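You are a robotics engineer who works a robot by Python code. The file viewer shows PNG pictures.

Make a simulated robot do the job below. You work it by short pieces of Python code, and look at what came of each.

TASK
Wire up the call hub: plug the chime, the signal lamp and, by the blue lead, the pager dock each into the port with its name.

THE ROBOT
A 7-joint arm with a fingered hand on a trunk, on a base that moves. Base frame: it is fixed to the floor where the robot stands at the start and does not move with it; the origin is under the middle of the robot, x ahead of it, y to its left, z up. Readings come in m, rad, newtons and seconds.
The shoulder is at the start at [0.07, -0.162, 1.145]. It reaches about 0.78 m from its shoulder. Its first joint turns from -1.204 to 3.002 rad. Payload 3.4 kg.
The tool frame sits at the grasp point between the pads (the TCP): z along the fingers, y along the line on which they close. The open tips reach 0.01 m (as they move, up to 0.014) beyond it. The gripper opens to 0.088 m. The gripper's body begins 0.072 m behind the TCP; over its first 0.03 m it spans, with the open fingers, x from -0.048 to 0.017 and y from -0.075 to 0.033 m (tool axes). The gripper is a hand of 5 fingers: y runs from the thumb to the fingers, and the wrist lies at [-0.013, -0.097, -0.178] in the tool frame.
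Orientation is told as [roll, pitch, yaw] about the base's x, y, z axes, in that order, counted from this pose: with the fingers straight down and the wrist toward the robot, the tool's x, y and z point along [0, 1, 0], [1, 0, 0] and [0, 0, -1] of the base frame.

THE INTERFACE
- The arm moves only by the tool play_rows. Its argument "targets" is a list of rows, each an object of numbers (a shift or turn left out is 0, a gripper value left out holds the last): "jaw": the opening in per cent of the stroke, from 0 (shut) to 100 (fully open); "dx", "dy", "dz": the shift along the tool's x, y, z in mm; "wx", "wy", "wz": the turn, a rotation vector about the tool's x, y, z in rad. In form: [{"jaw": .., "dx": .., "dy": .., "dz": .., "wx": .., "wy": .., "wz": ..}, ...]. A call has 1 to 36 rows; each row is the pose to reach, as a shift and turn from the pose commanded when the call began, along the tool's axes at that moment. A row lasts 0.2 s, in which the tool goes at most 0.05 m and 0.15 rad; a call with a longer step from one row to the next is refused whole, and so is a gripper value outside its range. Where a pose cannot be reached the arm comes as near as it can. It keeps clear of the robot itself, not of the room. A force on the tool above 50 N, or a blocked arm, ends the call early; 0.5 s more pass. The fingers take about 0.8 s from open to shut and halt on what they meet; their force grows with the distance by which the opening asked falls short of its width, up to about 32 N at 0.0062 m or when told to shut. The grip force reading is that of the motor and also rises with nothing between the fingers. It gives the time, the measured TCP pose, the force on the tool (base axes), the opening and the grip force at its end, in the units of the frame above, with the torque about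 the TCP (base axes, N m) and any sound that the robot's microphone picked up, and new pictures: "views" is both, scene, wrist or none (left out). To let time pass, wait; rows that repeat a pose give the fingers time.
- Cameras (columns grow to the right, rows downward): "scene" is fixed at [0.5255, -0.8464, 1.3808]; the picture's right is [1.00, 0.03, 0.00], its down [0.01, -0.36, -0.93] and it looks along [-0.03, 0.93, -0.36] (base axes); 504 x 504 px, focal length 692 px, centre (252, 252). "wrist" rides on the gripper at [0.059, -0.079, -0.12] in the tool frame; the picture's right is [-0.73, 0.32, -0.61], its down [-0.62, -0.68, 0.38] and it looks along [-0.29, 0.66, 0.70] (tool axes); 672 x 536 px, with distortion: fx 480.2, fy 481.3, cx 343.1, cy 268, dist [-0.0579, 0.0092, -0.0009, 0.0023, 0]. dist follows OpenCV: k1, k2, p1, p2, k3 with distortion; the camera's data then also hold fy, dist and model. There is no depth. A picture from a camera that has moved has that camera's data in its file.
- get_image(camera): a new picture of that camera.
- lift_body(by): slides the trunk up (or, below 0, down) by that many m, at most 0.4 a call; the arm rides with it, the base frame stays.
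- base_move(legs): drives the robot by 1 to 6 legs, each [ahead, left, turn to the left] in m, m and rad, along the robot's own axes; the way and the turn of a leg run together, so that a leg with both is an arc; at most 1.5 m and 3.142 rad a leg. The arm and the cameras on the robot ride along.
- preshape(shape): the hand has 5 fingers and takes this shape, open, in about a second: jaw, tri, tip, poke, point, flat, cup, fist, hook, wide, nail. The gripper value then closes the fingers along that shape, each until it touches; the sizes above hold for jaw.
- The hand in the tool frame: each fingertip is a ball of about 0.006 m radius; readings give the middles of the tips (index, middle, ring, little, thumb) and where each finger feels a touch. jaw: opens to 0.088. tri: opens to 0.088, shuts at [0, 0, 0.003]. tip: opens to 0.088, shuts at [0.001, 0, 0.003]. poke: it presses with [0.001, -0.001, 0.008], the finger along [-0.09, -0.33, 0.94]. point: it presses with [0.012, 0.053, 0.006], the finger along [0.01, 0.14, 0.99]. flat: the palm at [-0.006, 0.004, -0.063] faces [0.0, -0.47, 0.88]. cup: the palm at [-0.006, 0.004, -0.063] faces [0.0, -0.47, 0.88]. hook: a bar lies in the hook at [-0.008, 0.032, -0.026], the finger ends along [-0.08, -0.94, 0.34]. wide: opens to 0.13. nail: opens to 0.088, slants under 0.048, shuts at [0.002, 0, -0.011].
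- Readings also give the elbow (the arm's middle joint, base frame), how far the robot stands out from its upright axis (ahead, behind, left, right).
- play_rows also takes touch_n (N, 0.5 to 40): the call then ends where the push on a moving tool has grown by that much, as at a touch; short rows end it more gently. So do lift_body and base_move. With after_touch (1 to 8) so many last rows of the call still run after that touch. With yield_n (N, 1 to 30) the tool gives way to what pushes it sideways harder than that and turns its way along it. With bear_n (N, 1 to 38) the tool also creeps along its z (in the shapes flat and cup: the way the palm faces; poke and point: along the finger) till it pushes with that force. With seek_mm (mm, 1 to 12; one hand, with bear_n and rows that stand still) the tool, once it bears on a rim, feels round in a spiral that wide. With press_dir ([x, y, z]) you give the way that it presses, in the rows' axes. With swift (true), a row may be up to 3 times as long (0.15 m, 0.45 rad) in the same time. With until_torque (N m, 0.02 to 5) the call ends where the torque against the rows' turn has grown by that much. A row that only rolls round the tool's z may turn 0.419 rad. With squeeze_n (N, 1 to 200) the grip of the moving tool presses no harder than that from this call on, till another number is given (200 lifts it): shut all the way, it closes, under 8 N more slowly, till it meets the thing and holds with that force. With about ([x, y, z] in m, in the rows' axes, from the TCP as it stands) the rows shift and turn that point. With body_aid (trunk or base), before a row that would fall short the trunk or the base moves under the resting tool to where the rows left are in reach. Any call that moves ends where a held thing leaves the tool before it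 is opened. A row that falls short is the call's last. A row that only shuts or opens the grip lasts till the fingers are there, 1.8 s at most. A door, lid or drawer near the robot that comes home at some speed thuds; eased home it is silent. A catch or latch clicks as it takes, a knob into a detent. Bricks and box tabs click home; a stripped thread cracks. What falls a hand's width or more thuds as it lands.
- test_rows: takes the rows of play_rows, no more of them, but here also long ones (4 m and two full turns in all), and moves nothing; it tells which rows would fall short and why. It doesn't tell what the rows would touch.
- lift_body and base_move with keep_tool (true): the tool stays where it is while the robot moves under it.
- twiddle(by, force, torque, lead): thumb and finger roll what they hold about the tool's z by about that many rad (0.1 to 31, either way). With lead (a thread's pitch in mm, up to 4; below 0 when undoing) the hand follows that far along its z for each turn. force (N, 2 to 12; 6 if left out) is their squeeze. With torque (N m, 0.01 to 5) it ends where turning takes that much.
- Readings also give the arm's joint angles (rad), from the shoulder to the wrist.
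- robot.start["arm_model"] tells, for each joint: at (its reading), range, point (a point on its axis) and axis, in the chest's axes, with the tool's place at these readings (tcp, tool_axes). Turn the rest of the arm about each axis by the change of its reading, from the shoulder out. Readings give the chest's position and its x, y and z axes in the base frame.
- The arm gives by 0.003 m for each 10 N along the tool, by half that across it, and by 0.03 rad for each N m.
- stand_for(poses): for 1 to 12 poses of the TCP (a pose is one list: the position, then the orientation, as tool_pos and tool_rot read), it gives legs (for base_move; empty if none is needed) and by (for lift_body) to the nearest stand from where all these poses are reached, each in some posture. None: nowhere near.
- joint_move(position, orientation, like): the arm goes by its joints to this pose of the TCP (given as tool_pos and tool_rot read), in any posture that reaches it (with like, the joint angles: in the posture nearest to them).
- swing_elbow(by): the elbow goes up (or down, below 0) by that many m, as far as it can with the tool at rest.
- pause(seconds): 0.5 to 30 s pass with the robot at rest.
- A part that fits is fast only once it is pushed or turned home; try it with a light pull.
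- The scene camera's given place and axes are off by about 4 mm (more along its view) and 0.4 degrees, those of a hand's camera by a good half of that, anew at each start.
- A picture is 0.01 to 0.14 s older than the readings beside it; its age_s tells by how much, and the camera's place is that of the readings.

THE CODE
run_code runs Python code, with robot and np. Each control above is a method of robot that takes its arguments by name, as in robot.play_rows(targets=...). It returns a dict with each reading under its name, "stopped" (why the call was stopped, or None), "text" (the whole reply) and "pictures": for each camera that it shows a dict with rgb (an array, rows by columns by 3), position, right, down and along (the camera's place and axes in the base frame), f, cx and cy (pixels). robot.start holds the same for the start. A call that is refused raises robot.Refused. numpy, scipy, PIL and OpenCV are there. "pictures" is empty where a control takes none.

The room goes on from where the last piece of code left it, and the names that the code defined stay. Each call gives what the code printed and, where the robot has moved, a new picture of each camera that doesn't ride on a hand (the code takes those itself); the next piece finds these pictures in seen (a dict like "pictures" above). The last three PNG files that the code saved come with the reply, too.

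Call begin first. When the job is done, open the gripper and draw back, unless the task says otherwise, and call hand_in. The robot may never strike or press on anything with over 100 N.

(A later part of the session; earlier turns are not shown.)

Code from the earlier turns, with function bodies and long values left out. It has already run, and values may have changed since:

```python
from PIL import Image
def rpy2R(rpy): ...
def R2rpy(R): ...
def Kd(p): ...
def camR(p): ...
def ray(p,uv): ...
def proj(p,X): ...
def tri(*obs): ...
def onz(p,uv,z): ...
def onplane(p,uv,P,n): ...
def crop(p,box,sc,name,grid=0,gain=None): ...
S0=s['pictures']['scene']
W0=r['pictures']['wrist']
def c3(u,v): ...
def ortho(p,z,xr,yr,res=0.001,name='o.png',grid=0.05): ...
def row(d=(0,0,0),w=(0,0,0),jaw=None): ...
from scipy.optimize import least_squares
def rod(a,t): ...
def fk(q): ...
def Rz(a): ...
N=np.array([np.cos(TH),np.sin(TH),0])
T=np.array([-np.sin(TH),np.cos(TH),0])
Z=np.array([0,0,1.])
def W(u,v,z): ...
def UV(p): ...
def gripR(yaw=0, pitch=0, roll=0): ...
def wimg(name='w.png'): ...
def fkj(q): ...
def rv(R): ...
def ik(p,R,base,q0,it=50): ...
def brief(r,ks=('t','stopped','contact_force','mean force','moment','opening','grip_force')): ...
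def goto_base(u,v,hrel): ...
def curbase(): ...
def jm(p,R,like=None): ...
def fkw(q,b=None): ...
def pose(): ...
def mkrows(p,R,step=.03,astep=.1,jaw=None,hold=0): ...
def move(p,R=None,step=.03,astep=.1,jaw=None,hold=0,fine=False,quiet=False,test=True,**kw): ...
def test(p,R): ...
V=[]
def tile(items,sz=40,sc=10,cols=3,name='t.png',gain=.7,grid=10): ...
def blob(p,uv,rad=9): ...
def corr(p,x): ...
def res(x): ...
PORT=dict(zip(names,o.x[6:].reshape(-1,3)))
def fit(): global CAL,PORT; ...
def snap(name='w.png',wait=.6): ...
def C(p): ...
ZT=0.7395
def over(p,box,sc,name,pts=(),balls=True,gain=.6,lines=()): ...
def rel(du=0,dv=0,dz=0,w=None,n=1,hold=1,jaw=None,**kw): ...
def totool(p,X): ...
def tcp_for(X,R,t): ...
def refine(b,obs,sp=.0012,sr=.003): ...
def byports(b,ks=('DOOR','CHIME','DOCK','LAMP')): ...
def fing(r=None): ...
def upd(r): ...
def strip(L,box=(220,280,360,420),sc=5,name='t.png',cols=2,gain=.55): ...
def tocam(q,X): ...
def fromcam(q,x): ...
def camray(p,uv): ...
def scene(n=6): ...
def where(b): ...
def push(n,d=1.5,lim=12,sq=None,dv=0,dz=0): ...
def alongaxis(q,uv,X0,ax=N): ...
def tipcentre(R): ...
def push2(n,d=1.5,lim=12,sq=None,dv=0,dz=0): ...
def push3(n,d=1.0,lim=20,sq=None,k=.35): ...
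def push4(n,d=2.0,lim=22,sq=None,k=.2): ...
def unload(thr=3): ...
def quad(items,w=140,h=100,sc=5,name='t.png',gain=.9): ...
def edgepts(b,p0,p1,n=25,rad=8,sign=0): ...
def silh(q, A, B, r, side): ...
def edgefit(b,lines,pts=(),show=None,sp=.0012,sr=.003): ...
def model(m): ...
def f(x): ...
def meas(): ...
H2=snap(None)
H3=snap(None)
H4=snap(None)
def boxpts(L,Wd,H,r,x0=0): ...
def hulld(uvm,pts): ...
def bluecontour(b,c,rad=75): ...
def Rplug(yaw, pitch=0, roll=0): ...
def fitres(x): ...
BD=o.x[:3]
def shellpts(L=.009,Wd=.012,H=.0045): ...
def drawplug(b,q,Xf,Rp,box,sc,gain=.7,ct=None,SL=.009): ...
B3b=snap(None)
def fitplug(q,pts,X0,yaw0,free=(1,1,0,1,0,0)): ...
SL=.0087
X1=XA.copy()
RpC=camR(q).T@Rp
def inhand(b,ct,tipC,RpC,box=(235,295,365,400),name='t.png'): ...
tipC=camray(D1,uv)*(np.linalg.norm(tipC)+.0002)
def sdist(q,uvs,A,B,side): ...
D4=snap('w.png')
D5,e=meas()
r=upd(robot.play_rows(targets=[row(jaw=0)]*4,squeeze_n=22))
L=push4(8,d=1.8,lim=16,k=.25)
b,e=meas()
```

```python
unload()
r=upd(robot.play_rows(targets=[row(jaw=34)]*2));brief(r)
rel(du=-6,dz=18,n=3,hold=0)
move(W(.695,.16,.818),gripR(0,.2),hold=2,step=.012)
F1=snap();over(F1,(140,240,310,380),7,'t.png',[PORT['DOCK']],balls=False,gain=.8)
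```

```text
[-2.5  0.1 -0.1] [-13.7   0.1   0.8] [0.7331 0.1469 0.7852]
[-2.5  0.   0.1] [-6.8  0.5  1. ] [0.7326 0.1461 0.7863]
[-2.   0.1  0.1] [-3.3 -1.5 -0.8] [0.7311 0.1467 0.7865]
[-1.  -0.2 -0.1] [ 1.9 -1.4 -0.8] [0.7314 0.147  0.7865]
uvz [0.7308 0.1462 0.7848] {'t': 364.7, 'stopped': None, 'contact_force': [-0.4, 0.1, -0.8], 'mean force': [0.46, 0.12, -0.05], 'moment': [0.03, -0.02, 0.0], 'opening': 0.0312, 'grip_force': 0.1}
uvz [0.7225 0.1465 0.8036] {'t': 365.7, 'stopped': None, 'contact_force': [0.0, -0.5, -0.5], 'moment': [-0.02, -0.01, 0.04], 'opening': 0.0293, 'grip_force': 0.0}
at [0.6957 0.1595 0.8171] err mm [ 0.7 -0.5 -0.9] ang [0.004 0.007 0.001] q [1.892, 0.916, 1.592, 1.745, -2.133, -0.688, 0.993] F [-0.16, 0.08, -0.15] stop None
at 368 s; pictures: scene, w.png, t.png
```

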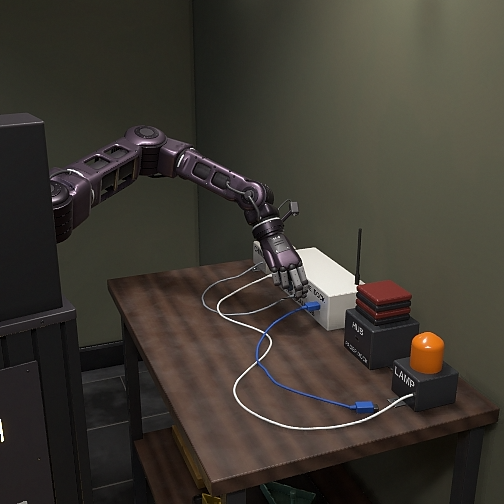

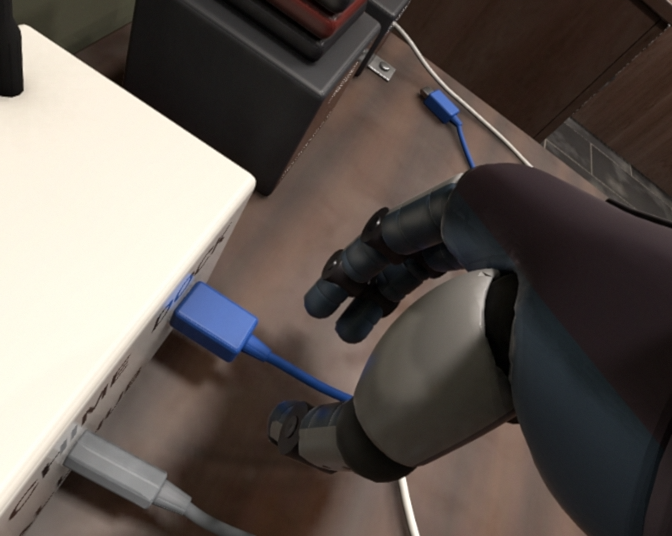

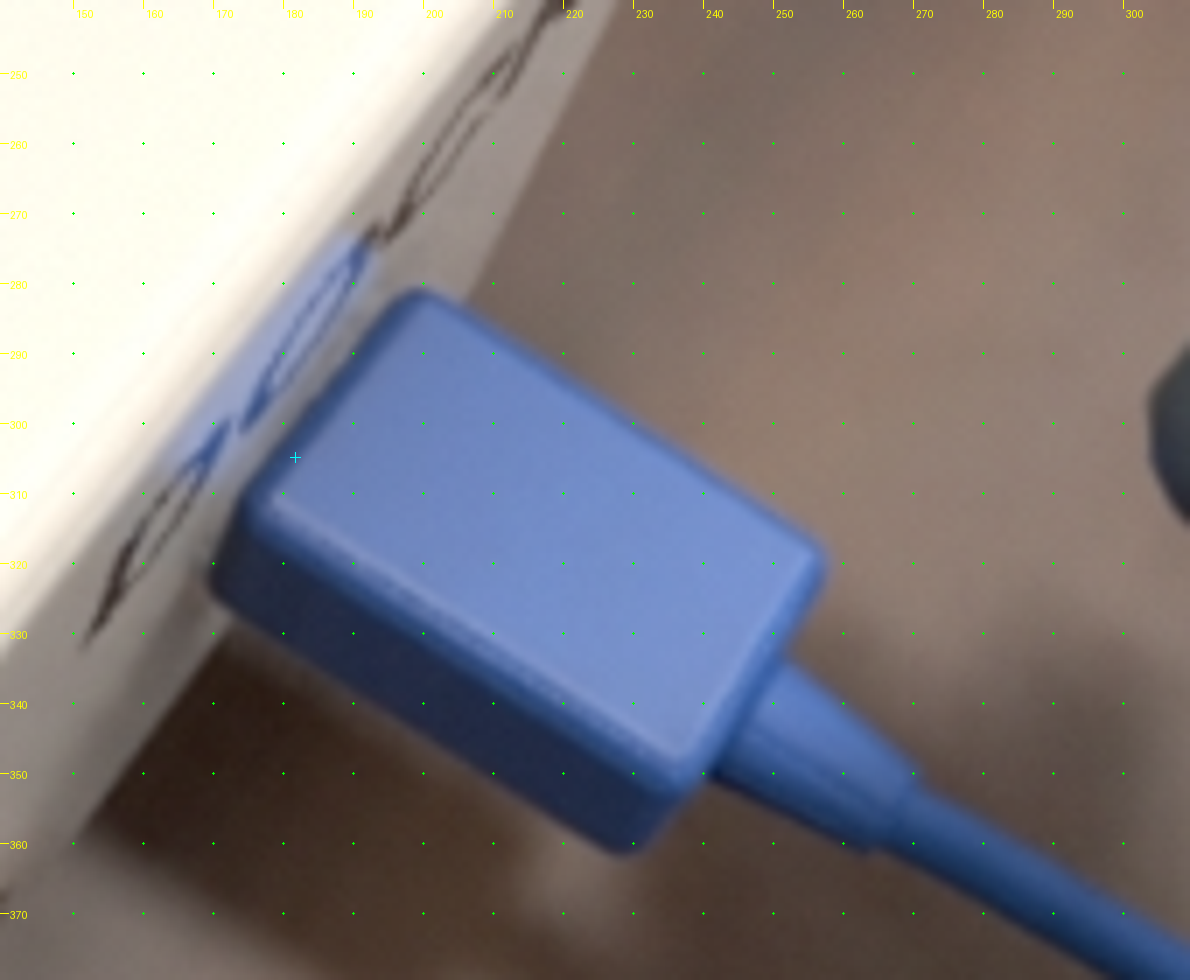

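```python
ab=tri((C(V[7]),(104,106)),(C(V[12]),(343,77)),(C(V[9]),(153,56)));print('antenna base',UV(ab[0]),ab[1])
print('antenna top',UV(onplane(S0,(360,229),ab[0],T)))
print('stack top front-left',UV(tri((S0,c3(772,262)),(C(W0),(267,35)))[0]),'front-right',UV(tri((S0,c3(826,306)),(C(W0),(315,63)))[0]))
print('dock top front-left',UV(tri((C(H2),(236,89)),(C(H3),(10,117)),(C(H4),(62,125)),(C(V[5]),(136,130)))[0]),'front-right',UV(tri((C(H2),(422,80)),(C(H3),(297,98)),(C(H4),(288,22)),(C(V[5]),(339,77)))[0]))
move(W(.62,.12,.90),gripR(0,.1),jaw=50,hold=1)
r=goto_base(.09,-.02,100);print(r['text'])
wimg()
None
```

```text
antenna base [0.8256 0.1393 0.8213] [array([1.1, 0.8]), array([-1. , -1.6]), array([1.3, 1.4])]
antenna top [0.8266 0.1393 0.9333]
stack top front-left [0.7616 0.0297 0.8643] front-right [ 0.7574 -0.0417  0.8678]
dock top front-left [0.7495 0.0439 0.8163] front-right [ 0.7478 -0.0522  0.8175]
at [0.6205 0.119  0.9003] err mm [ 0.5 -1.   0.3] ang [ 0.    -0.003 -0.001] q [2.08, 0.812, 1.227, 2.002, -2.157, -0.789, 0.653] F [-0.5, 0.1, -0.1] stop None
base [ 0.0939 -0.0257  0.    ] 100.1297006302055 None [0.3, 0.261, 0.261, 0.603]
t: 371.2
tool_pos: [0.5873, 0.2124, 0.8994]
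tool_rot: [0.103, -0.001, -1.165]
contact_force: [0.6, 0.2, -0.2]
moment: [0.0, -0.04, -0.01]
opening: 0.0427
grip_force: 0.0
shape: tri
fingertips: [[0.0074, 0.0276, 0.004], [-0.0071, 0.0282, 0.0025], [-0.0205, -0.0061, -0.0475], [-0.0318, -0.0075, -0.0519], [0.0005, -0.0289, 0.0032]]
joint angles: [2.08, 0.812, 1.229, 2.002, -2.157, -0.787, 0.653]
elbow: [0.3002, 0.4329, 1.1173]
trunk travel left (down, up): [-0.498, 0.442]
robot x, y, heading: [0.0964, 0.0137, 2.156]
stands out: [0.3, 0.261, 0.261, 0.603]
chest position: [0.0971, 0.0137, 1.0111]
chest axes: [[-0.5538, 0.8327, 0.0009], [-0.8327, -0.5538, 0.0024], [0.0025, 0.0006, 1.0]]
at 371 s; pictures: scene, w.png
```

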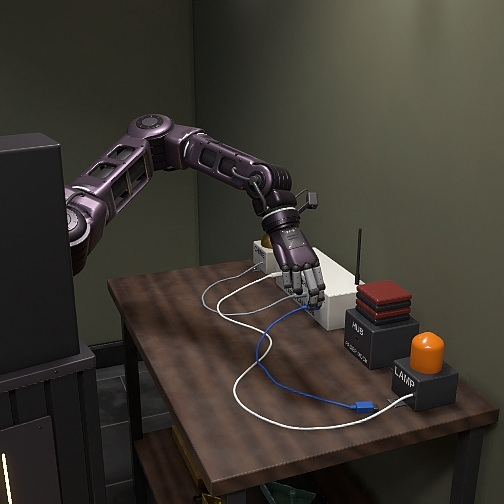

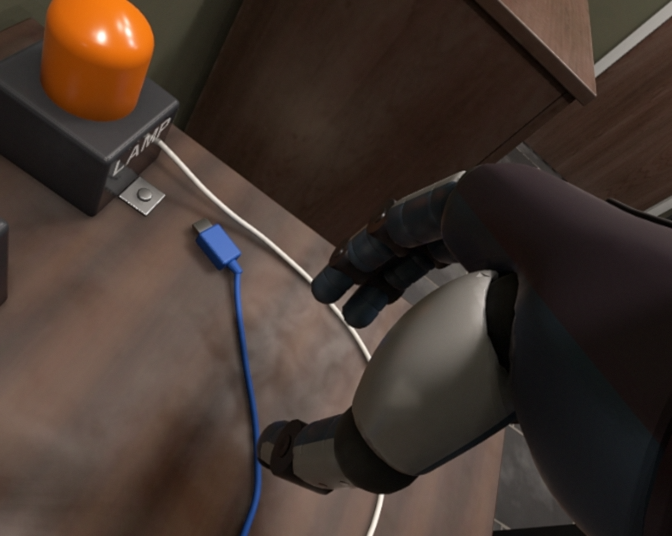

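```python
Wl=snap(None)
print('dome top',UV(tri((S0,c3(983,400)),(C(W0),(372,97)))[0]))
move(W(.645,-.10,.83),gripR(-.15,.1),hold=2);K1=snap(None)
move(W(.645,-.135,.80),gripR(-.25,.1),hold=2);K2=snap(None)
Image.fromarray(np.hstack([K1['rgb'],K2['rgb']])).save('t.png')
print([proj(C(b),W(.675,-.165,.745)).round() for b in (Wl,K1,K2)])
```

```text
dome top [ 0.7869 -0.1555  0.8539]
at [ 0.6457 -0.0994  0.8303] err mm [0.7 0.6 0.3] ang [-0.005 -0.002 -0.003] q [2.047, 1.093, 1.361, 1.824, -2.105, -0.731, 0.796] F [0.78, -0.29, 0.24] stop None
at [ 0.6458 -0.1354  0.8014] err mm [ 0.8 -0.4  1.4] ang [ 0.004 -0.001  0.   ] q [2.033, 1.23, 1.4, 1.735, -2.1, -0.737, 0.876] F [0.1, 0.21, -0.02] stop None
[array([221., 243.]), array([226., 277.]), array([213., 313.])]
at 375 s; pictures: scene, t.png
```

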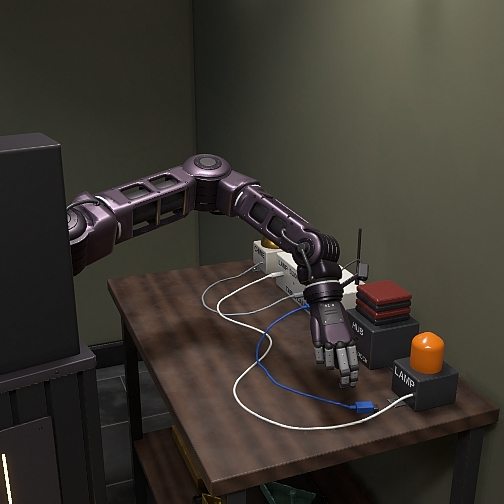

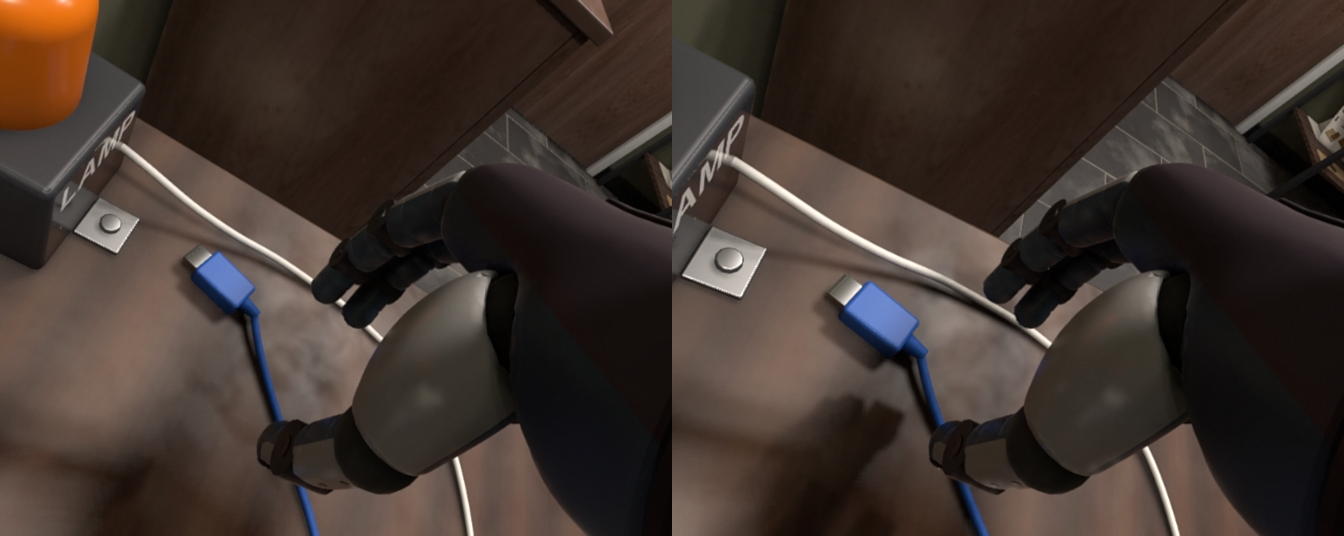

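```python
kv=[(Wl,(217,245),32),(K1,(222,283),48),(K2,(207,320),58)]
KC=[bluecontour(b,np.array(c,float),r_) for b,c,r_ in kv]
def f(x):
    out=[]
    for i,(b,c,_) in enumerate(kv):
        cc=x[4+3*i:7+3*i];q=dict(C(b));q['position']=q['position']+cc
        out+=[hulld(proj(q,boxpts(*BD,.0015)@Rplug(x[3]).T+W(*x[:3])),KC[i])/.7,cc/.001*3]
    return np.concatenate(out)
xs=np.r_[[.001]*3,.03,[.001]*9]
o=least_squares(f,np.r_[.688,-.163,.7456,-.3,np.zeros(9)],loss='cauchy',f_scale=3,x_scale=xs,max_nfev=40)
o=least_squares(f,o.x,loss='cauchy',x_scale=xs,max_nfev=40);print(o.x)
XB=W(*o.x[:3]);yawB=o.x[3]
ims=[]
for i,(x,y) in ((1,(165,230)),(2,(140,260))):
    q=dict(C(kv[i][0]));q['position']=q['position']+o.x[4+3*i:7+3*i];ims.append(drawplug(kv[i][0],q,XB,Rplug(yawB),(x,y,x+130,y+120),5,ct=KC[i],SL=SL))
Image.fromarray(np.hstack(ims)).save('t.png')
print('white lead',[UV(onz(C(K2),uv,.742)) for uv in [(250,271),(290,290),(330,314),(375,345)]])
```

```text
[ 0.6882 -0.1643  0.7472 -0.3452  0.0004 -0.0002  0.     -0.0001 -0.     -0.     -0.0015  0.0002  0.    ]
white lead [array([ 0.664 , -0.1935,  0.742 ]), array([ 0.6429, -0.1927,  0.742 ]), array([ 0.62  , -0.1892,  0.742 ]), array([ 0.5924, -0.1829,  0.742 ])]
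at 375 s; pictures: t.png
```

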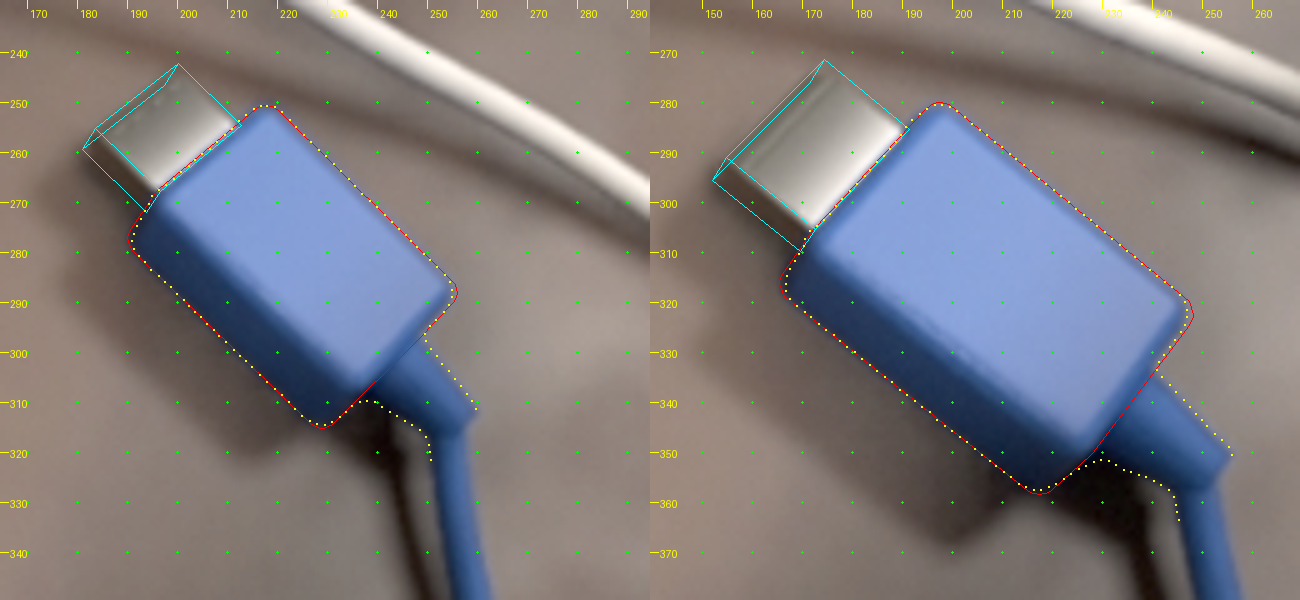

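```python
axB=Rplug(yawB)[:,0];lB=Rplug(yawB)[:,1]
XB2=XB+W(-.0002,-.0006,-.0008)
Rg=gripR(yawB-.02,0.0);g=XB2-axB*.019-lB*.0015;g[2]=ZT+.0095
move(g+Z*.032,Rg,jaw=31,hold=2,step=.01,touch_n=4)
move(g+Z*.015,Rg,step=.005,hold=2,touch_n=3)
B1=snap();fing()
Image.fromarray(drawplug(B1,C(B1),XB2,Rplug(yawB),(220,240,420,440),5,SL=SL)).save('t.png')
```

```text
at [ 0.669  -0.1596  0.7786] err mm [-0.6  0.3 -2.4] ang [-0.002  0.002 -0.003] q [1.972, 1.419, 1.447, 1.396, -2.285, -0.96, 1.148] F [-0.32, 0.19, 0.0] stop None
at [ 0.6695 -0.1619  0.7652] err mm [-0.1 -2.   1.2] ang [-0.002  0.002 -0.003] q [1.983, 1.44, 1.482, 1.379, -2.311, -0.923, 1.182] F [0.31, 0.55, 0.41] stop None
tips [[7.1, 20.1, 2.9], [-6.8, 20.4, 2.6], [0.4, -20.0, 2.6]] touch [] open 0.0284 grip 0.2
at 379 s; pictures: scene, w.png, t.png
```

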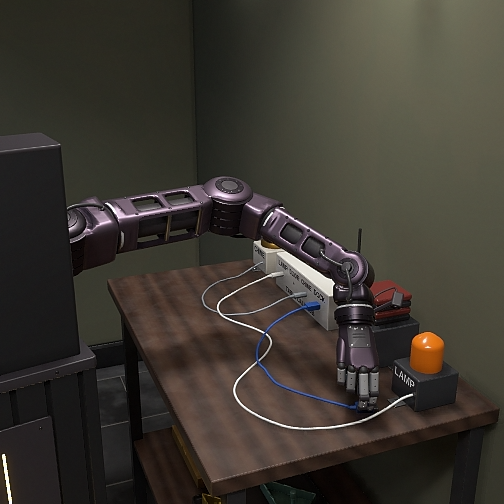

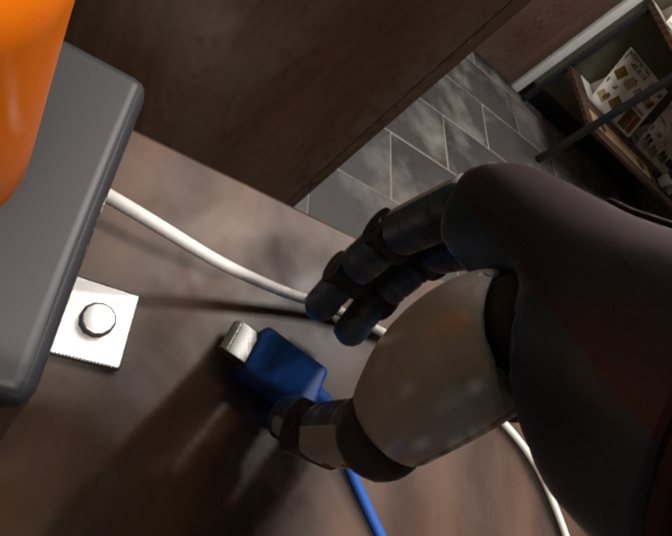

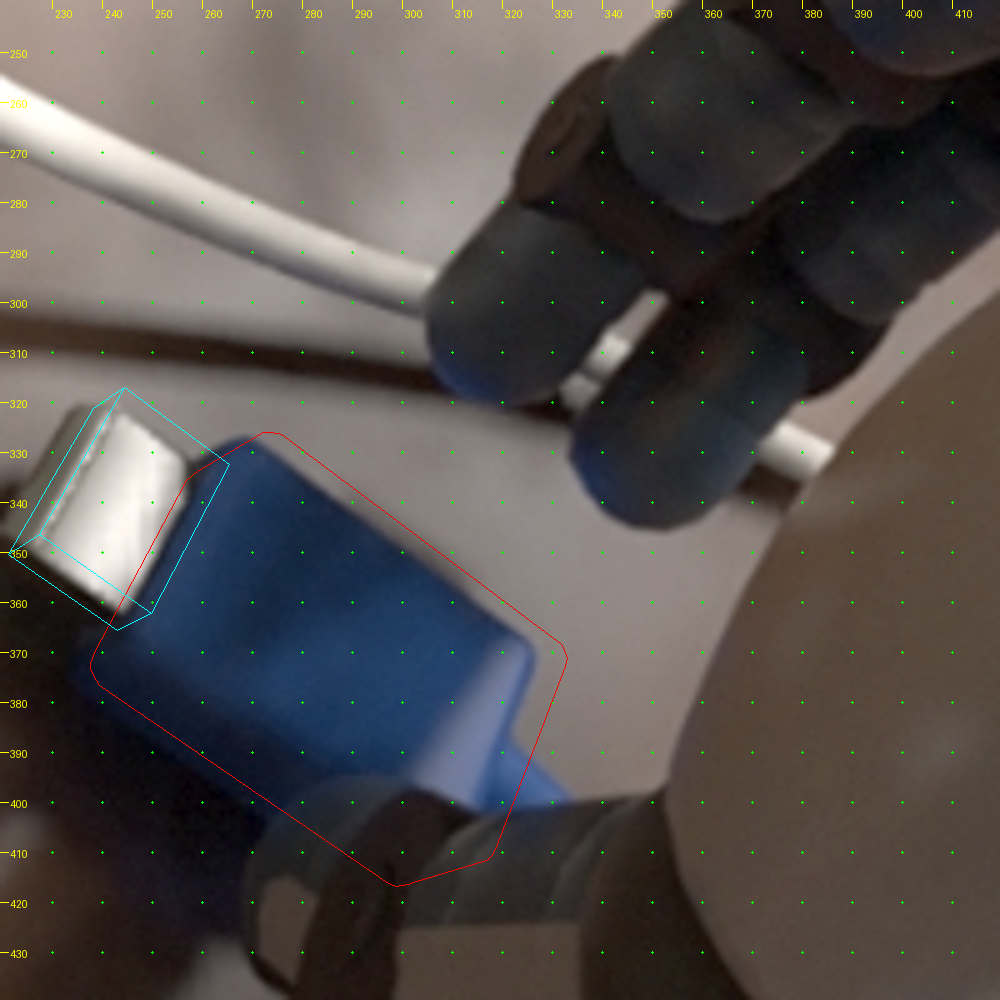

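```python
r=rel(dz=-18,n=18,hold=0,touch_n=2);fing()
B2=snap('w.png');strip([B1,B2],box=(220,260,390,430),sc=4,gain=.55)
```

```text
uvz [ 0.6686 -0.1623  0.7503] {'t': 383.3, 'stopped': "stopped in row 17: the force on the tool changed by as much as was asked; the commanded pose now lies on the row's line, as far along as the tool got", 'contact_force': [0.0, 0.5, 0.1], 'moment': [-0.02, -0.02, 0.02], 'opening': 0.0288, 'grip_force': 0.1}
tips [[7.1, 20.1, 2.9], [-6.9, 18.7, 2.5], [0.4, -21.4, 2.5]] touch [None, [-11.1, 17.6, 9.5], None, None, None] open 0.0288 grip 0.1
at 384 s; pictures: scene, w.png, t.png
```

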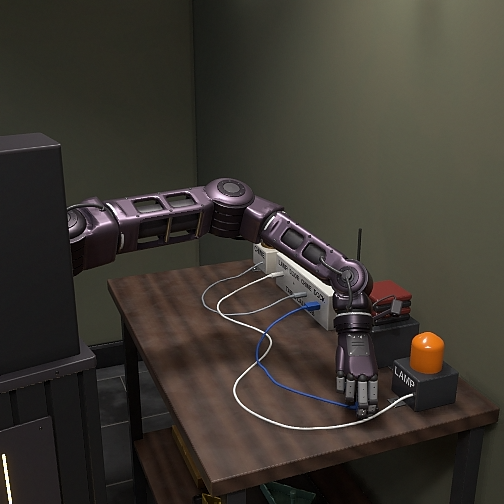

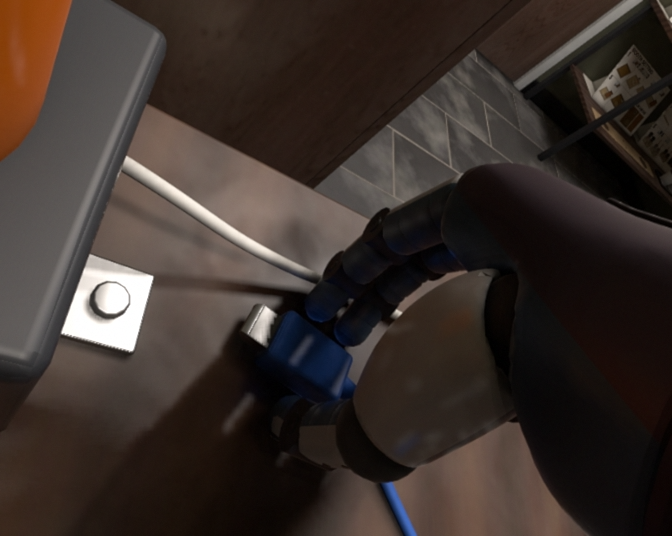

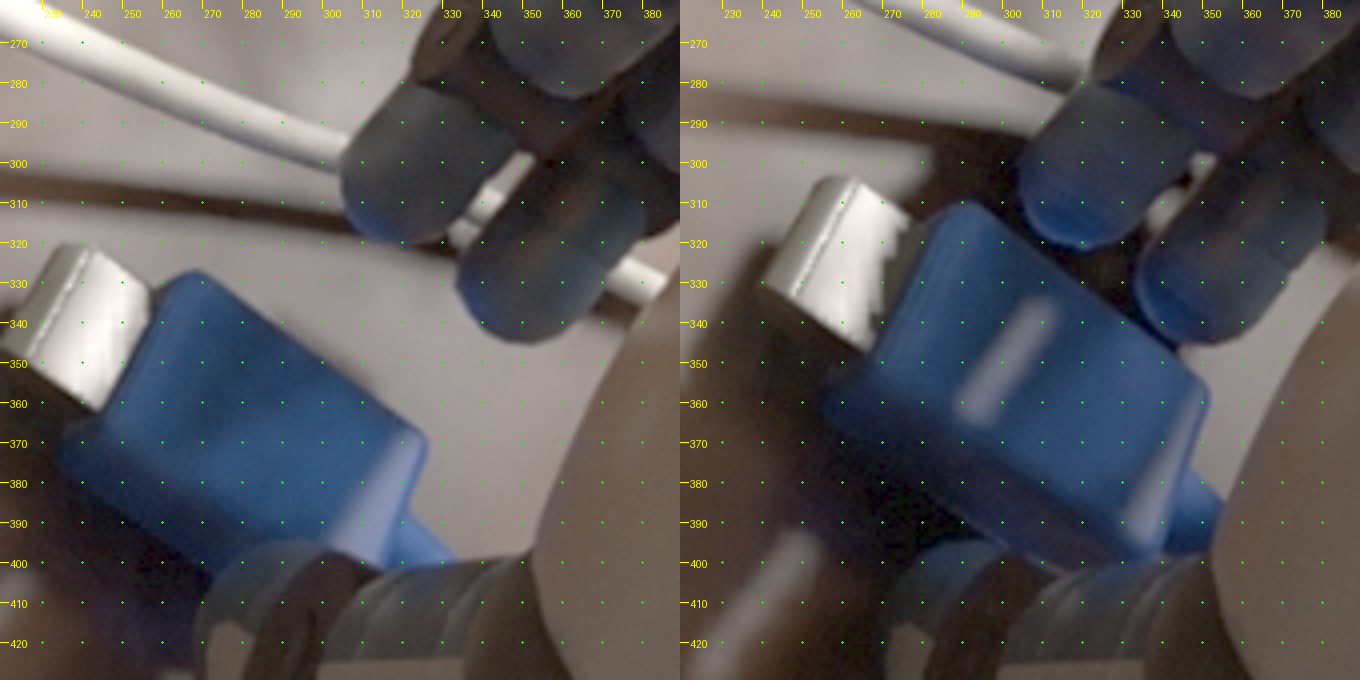

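```python
r=upd(robot.play_rows(targets=[row((0,0,-1)),row((1.2,0,-1)),row((1.2,0,-1))]));brief(r)
r=upd(robot.play_rows(targets=[row()]*6,bear_n=3));brief(r);fing()
B2=snap(None)
r=upd(robot.play_rows(targets=[row(jaw=0)]*4,bear_n=3,squeeze_n=7));brief(r);fing()
r=upd(robot.play_rows(targets=[row(jaw=0)]*3,squeeze_n=10));fing()
B3c=snap(None);print(B2['position'][2],B3c['position'][2],B3c['tp'][2])
rel(dz=20,n=5,hold=1)
B4=snap('w.png',1.);fing()
strip([B2,B3c,B3b,B4],box=(230,290,370,400),sc=5,gain=.55)
```

```text
uvz [ 0.6707 -0.1616  0.7522] {'t': 384.6, 'stopped': None, 'contact_force': [0.0, 0.5, 0.7], 'moment': [0.02, 0.0, 0.02], 'opening': 0.0287, 'grip_force': 0.1}
uvz [ 0.6705 -0.1609  0.7509] {'t': 386.0, 'stopped': None, 'contact_force': [-0.8, 0.8, 3.3], 'mean force': [-0.25, -0.09, 2.8], 'moment': [0.08, -0.01, 0.03], 'opening': 0.0262, 'grip_force': 0.1}
tips [[7.1, 20.1, 2.9], [-7.4, 19.5, 3.0], [0.2, -20.6, 3.8]] touch [None, None, None, None, [2.6, -23.1, 10.3]] open 0.0262 grip 0.1
uvz [ 0.6693 -0.1612  0.7498] {'t': 388.0, 'stopped': None, 'contact_force': [0.2, 0.7, 1.6], 'mean force': [0.05, 0.9, 3.42], 'moment': [0.03, 0.03, 0.0], 'opening': 0.0136, 'grip_force': 6.6}
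tips [[6.6, 12.7, 2.6], [-7.6, 11.3, 3.5], [0.2, -15.8, 2.2]] touch [[7.2, 7.6, 3.2], [-7.4, 6.6, 4.0], None, None, [0.2, -10.8, 2.9]] open 0.0136 grip 6.6
tips [[7.1, 10.5, 2.8], [-6.8, 10.1, 3.2], [-0.1, -15.3, 3.1]] touch [[8.0, 6.3, 3.6], [-7.3, 7.4, 2.7], None, None, [-0.8, -12.2, 3.9]] open 0.0117 grip 10.3
0.871 0.8706 0.7499
uvz [ 0.6705 -0.1609  0.768 ] {'t': 391.0, 'stopped': None, 'contact_force': [0.6, 0.1, -0.5], 'moment': [-0.03, -0.02, 0.04], 'opening': 0.0117, 'grip_force': 10.1}
tips [[7.1, 10.5, 2.8], [-6.8, 10.1, 3.2], [-0.1, -15.3, 3.1]] touch [[8.2, 7.1, 3.7], [-7.1, 6.6, 3.4], None, None, [0.4, -11.1, 3.5]] open 0.0117 grip 10.0
at 392 s; pictures: scene, w.png, t.png
```

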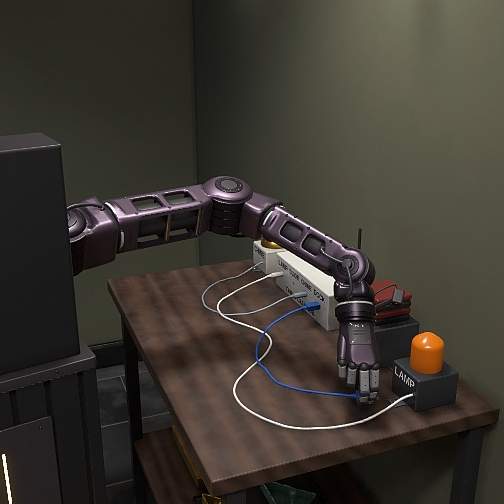

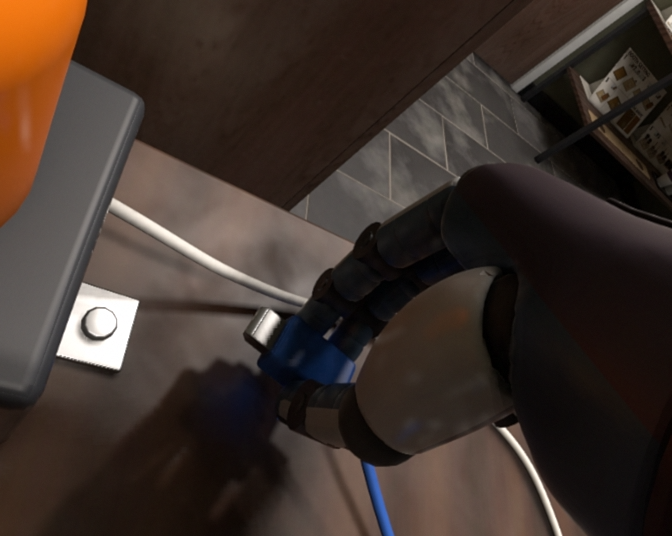

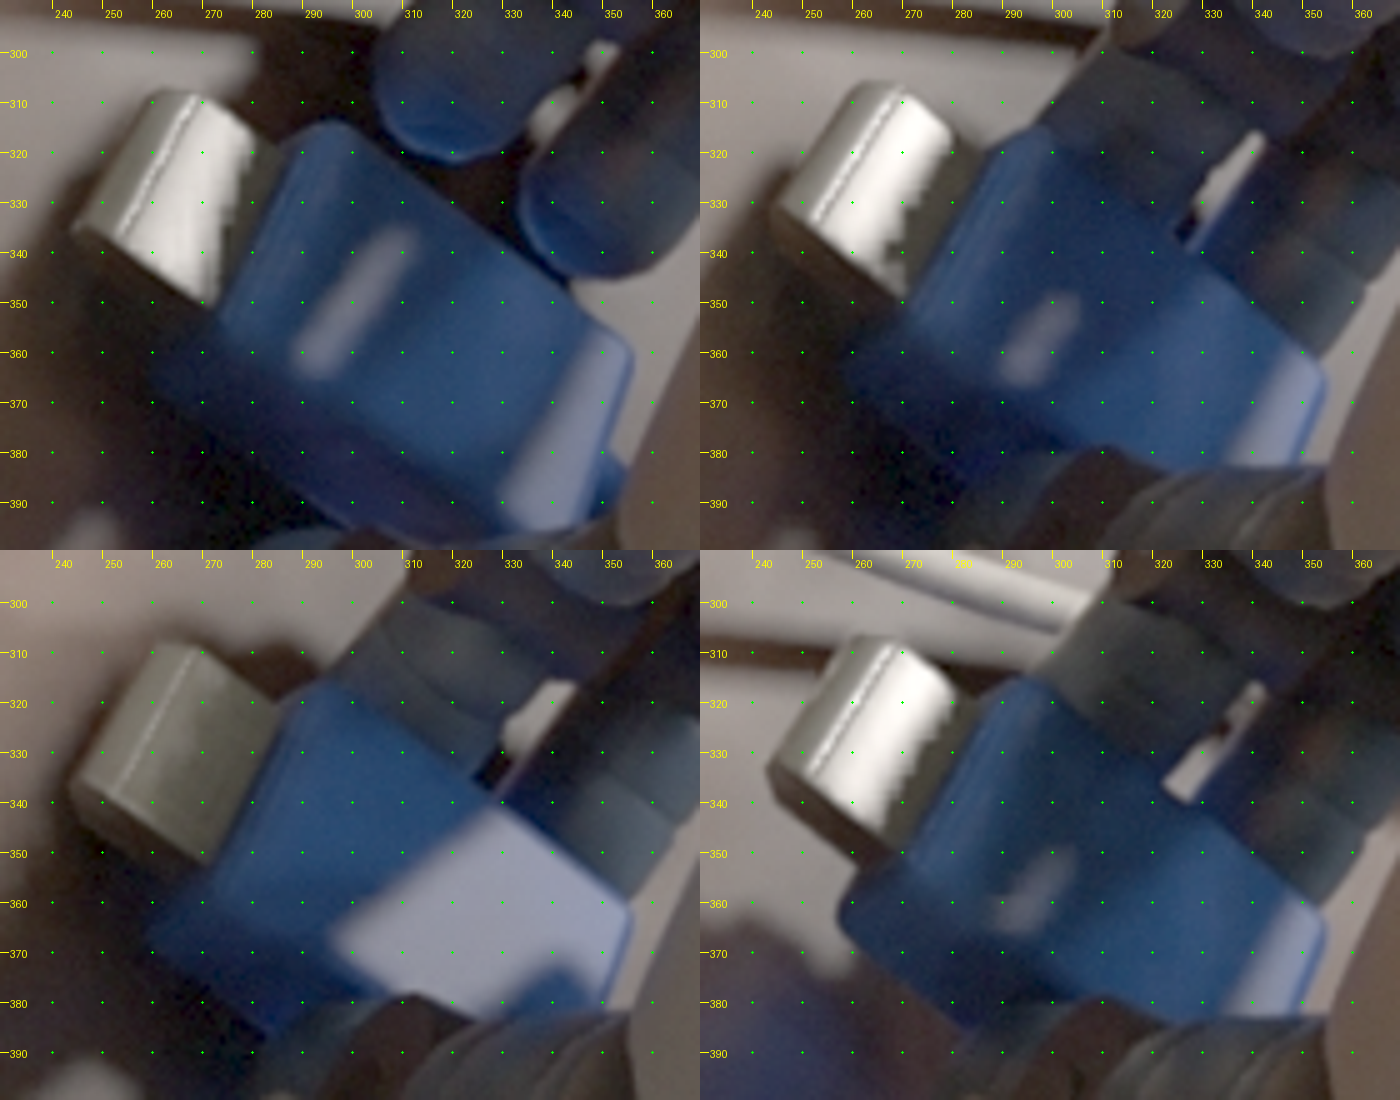

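```python
tipCA,RpCA=tipC.copy(),RpC.copy()
ptsB=np.array([(298,317),(322,336),(327.5,339.7),(345,354),(352,360),(355,366),(352,375),(349.3,382),(284,319.3),(292,315),(257,362),(259.5,367),(270,375.5),(283,384.5),(260,355)])
qa=C(B3b);fitplug(qa,ptsB,X1,0,(1,1,1,1,0,0))
Xf,Rp=fitplug(qa,ptsB,X1,0);tipC=tocam(qa,Xf+Rp[:,0]*SL);RpC=camR(qa).T@Rp;tipT=totool(B3b,Xf+Rp[:,0]*SL);print(tipC,tipT)
yawh=np.arctan2(*UV(Rp[:,0])[[1,0]])+.003;Ri=gripR(-yawh,0)
Image.fromarray(drawplug(B4,qa,Xf,Rp,(235,295,365,400),9,gain=.55,SL=SL)).save('t2.png')
TGT=W(.7479,-.0075,.7785)
move(W(.635,-.15,.79),gripR(-.25,0),step=.008)
move(W(.635,-.02,.79),Ri,step=.01)
move(tcp_for(TGT-N*.075,Ri,tipT),Ri,step=.008,hold=2)
D1=snap();fing();where(D1)
```

```text
[ 0.6877 -0.015   0.7427] ypr [-0.015  0.     0.   ] rms 0.48
[ 0.6883 -0.0143  0.744 ] ypr [-0.019  0.     0.   ] rms 0.63
[-0.0273  0.0157  0.144 ] [ 0.0262 -0.0033  0.0053]
at [ 0.6357 -0.1497  0.7915] err mm [0.7 0.3 1.5] ang [ 0.002 -0.004  0.001] q [2.004, 1.299, 1.417, 1.672, -2.147, -0.801, 0.855] F [0.6, -1.0, -0.7] stop None
at [ 0.6313 -0.0212  0.7912] err mm [-3.7 -1.2  1.2] ang [-0.004  0.001  0.005] q [1.962, 0.92, 1.63, 1.904, -2.206, -0.623, 0.853] F [-0.3, 0.0, -0.3] stop None
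at [ 0.647  -0.0108  0.7839] err mm [0.3 0.3 0.1] ang [ 0.004  0.003 -0.004] q [1.911, 0.939, 1.672, 1.822, -2.229, -0.675, 0.929] F [-0.07, 0.08, 0.0] stop None
tips [[7.9, 10.0, 3.0], [-6.8, 10.1, 3.2], [-0.2, -15.9, 2.5]] touch [[7.4, 7.4, 2.9], [-7.1, 6.4, 3.1], None, None, [-0.7, -12.0, 3.3]] open 0.0114 grip 9.9
tip rel port: cam [-74.1  -1.5  -2.1] tool [-74.8   0.4   0.2] F uvz [-0.33 -0.24  0.34] M [ 0.018 -0.008  0.01 ]
at 398 s; pictures: scene, t2.png, w.png
```

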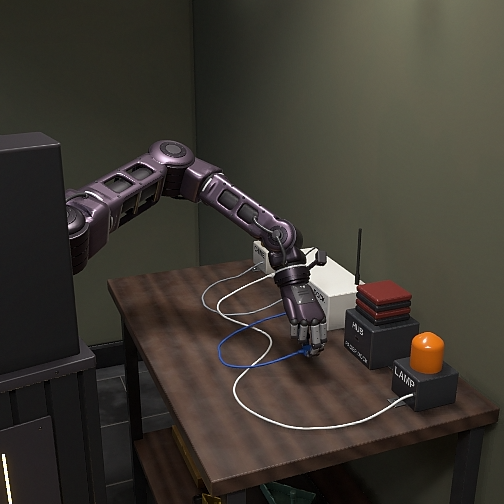

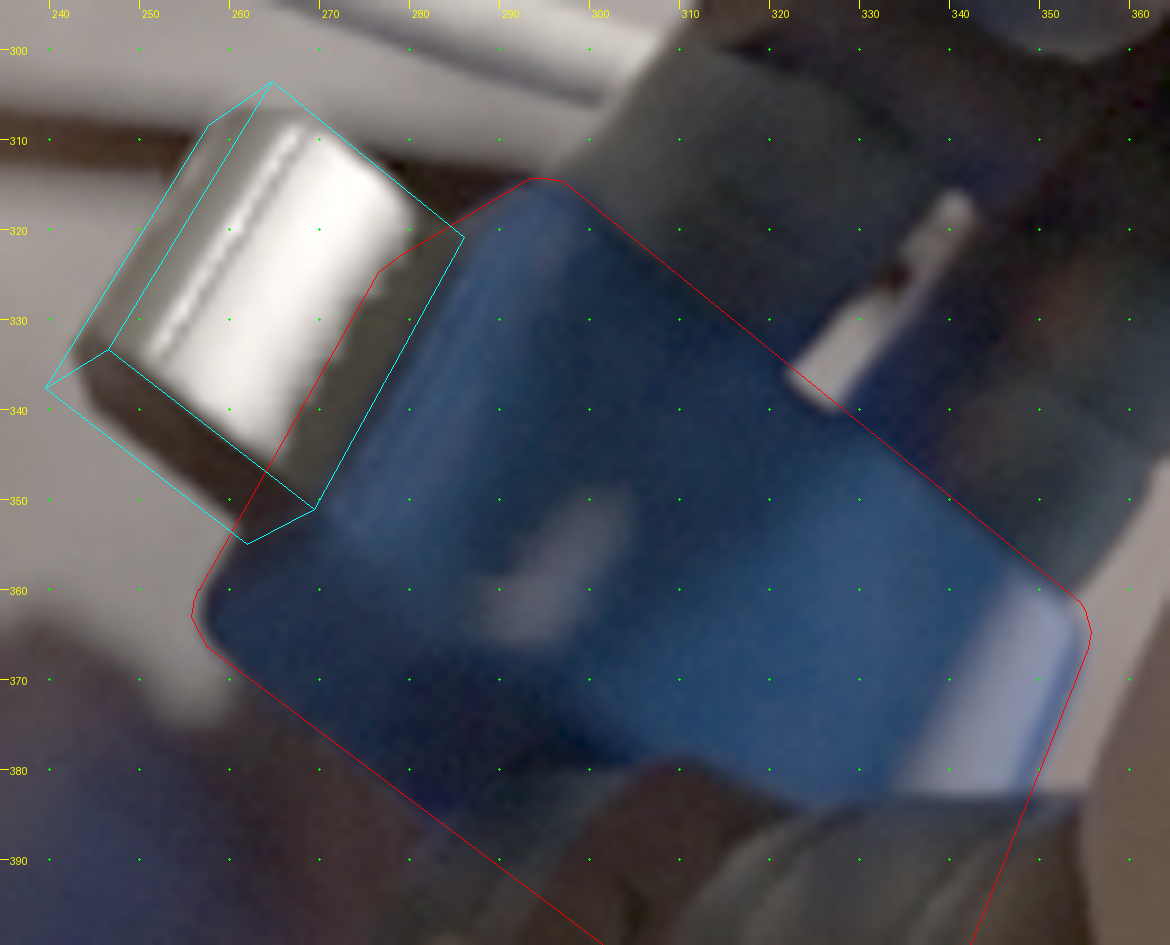

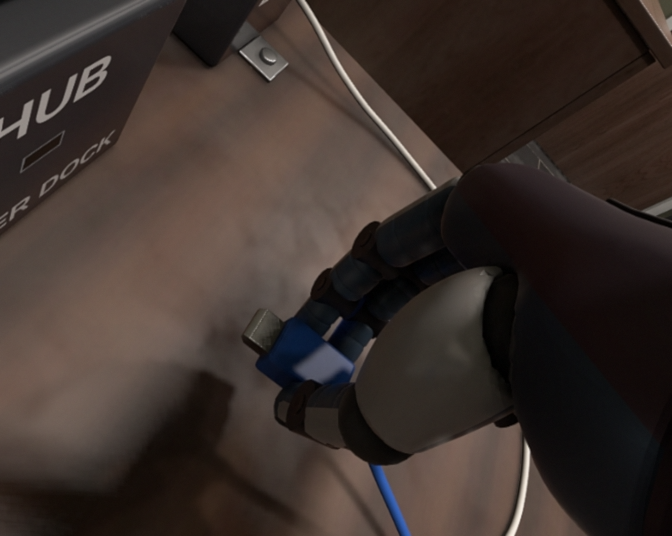

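```python
rel(du=13,dv=.6,dz=1.6,n=4,hold=2);D2=snap(None);where(D2)
rel(du=13,n=4,hold=2);D3=snap('w.png');where(D3)
TGT=W(.7479,-.0074,.7793)
tile([(b,proj(C(b),TGT)) for b in (D1,D2,D3)],sz=60,sc=8,name='t.png',gain=.6)
strip([B4,D3],box=(230,290,370,400),sc=5,gain=.55,name='t2.png')
```

```text
uvz [ 0.6608 -0.01    0.7831] {'t': 399.7, 'stopped': None, 'contact_force': [-0.7, -0.6, 0.4], 'mean force': [-0.28, -0.41, -0.01], 'moment': [-0.04, -0.01, 0.02], 'opening': 0.0114, 'grip_force': 10.3}
tip rel port: cam [-58.3   0.5   0.3] tool [-60.7   1.4  -0.4] F uvz [-0.23 -0.16  0.03] M [ 0.012  0.028 -0.04 ]
uvz [ 0.6741 -0.01    0.7846] {'t': 401.6, 'stopped': None, 'contact_force': [-0.2, -0.4, 1.0], 'mean force': [0.47, -0.29, -0.5], 'moment': [-0.02, 0.02, 0.03], 'opening': 0.0115, 'grip_force': 9.7}
tip rel port: cam [-46.9   0.2  -0.1] tool [-47.8   1.1   0.7] F uvz [-0.03 -0.07 -0.14] M [0.045 0.002 0.02 ]
at 402 s; pictures: scene, w.png, t.png, t2.png
```

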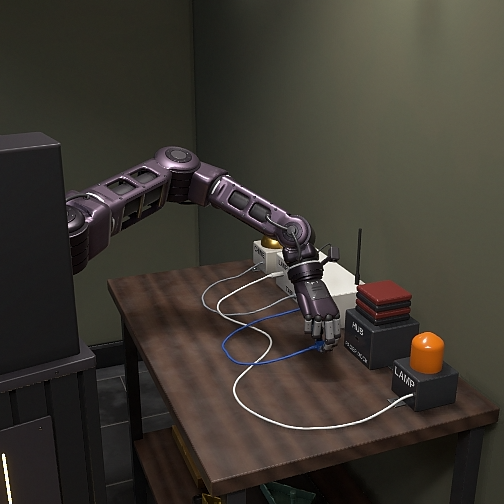

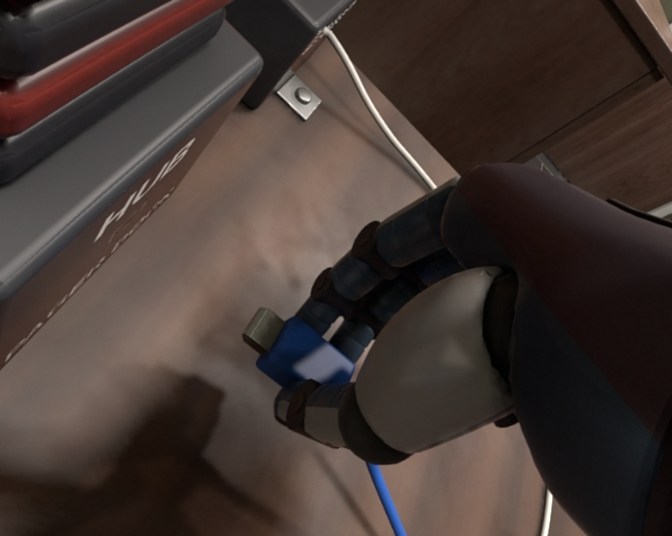

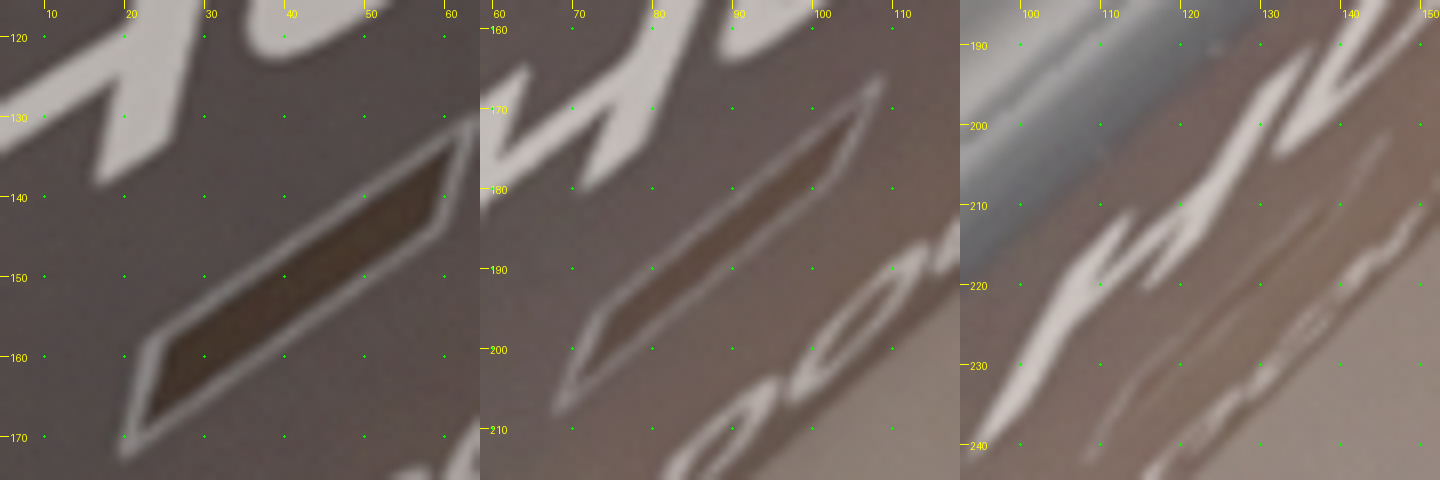

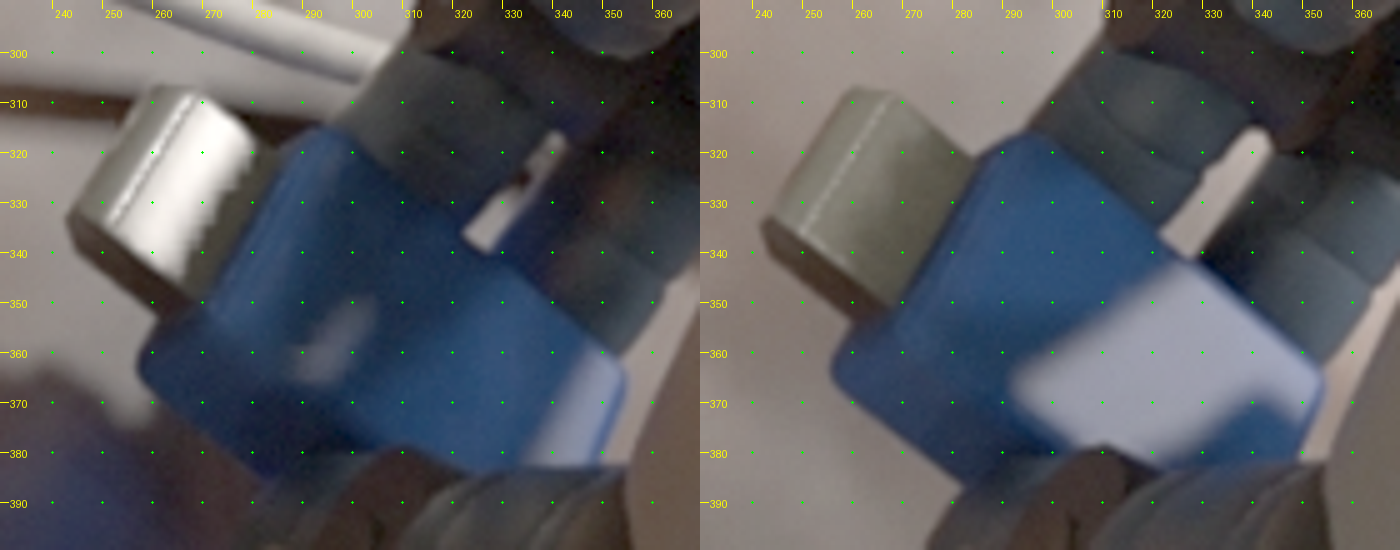

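```python
uv=proj(C(D1),fromcam(C(D1),tipC))+[-1,1];tipC=camray(D1,uv)*np.linalg.norm(tipC)
def diag(c):
    a,b,c_,d=np.array(c,float);t=np.linalg.solve(np.array([c_-a,b-d]).T,b-a);return a+(c_-a)*t[0]
pc=[diag([(23.3,158),(63.3,130.5),(59.4,144),(20.2,172.3)]),diag([(73,196),(108.5,166.3),(102,180),(68,208)]),np.array([127.8,221.1])]
for b,c in zip((D1,D2,D3),pc):
    print(c,'port on z plane',UV(onz(C(b),c,.7793)));q=refine(b,[(TGT,c)]);b['q']=q;print((UV(fromcam(q,tipC)-TGT)*1000).round(2))
```

```text
[ 42.7038 150.475 ] port on z plane [ 0.746  -0.0079  0.7793]
  pose corr mm [1.57 0.55 0.21] rot [ 0.0007 -0.0014  0.0001] res [-0. -0.]
[-72.22  -0.71  -2.99]
[ 87.3373 188.0898] port on z plane [ 0.7481 -0.0068  0.7793]
  pose corr mm [-0.22 -0.39  0.19] rot [0.0001 0.0004 0.0001] res [ 0. -0.]
[-58.52   0.32  -0.49]
[127.8 221.1] port on z plane [ 0.7461 -0.007   0.7793]
  pose corr mm [ 1.59 -0.16  0.29] rot [ 0.001  -0.001   0.0004] res [-0. -0.]
[-45.05   0.22  -0.81]
at 402 s; pictures: none, as the robot has not moved
```

```python
TGT=W(.7468,-.0072,.7793)
rel(du=26,dv=-.1,dz=.9,n=8,hold=2,touch_n=2.5);D4=snap('w1.png');where(D4)
rel(du=13,n=5,hold=2,touch_n=2.5);D5=snap('w.png');where(D5)
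```

```text
uvz [ 0.6989 -0.0095  0.786 ] {'t': 404.4, 'stopped': None, 'contact_force': [-0.1, -0.1, -1.2], 'mean force': [-0.33, -0.26, 0.13], 'moment': [-0.01, -0.03, -0.04], 'opening': 0.0115, 'grip_force': 9.8}
tip rel port: cam [-19.    0.4   0.2] tool [-21.4   1.6   1.6] F uvz [-0.11  0.07  0.32] M [ 0.017  0.014 -0.03 ]
uvz [ 0.7127 -0.0107  0.7853] {'t': 406.7, 'stopped': None, 'contact_force': [-0.3, -0.3, 0.3], 'mean force': [-0.31, 0.15, -0.12], 'moment': [0.02, -0.01, -0.01], 'opening': 0.0107, 'grip_force': 10.1}
tip rel port: cam [-5.6  0.9  0.3] tool [-8.   0.2  0.7] F uvz [-0.24  0.17  0.3 ] M [-0.032  0.003 -0.01 ]
at 407 s; pictures: scene, w1.png, w.png
```

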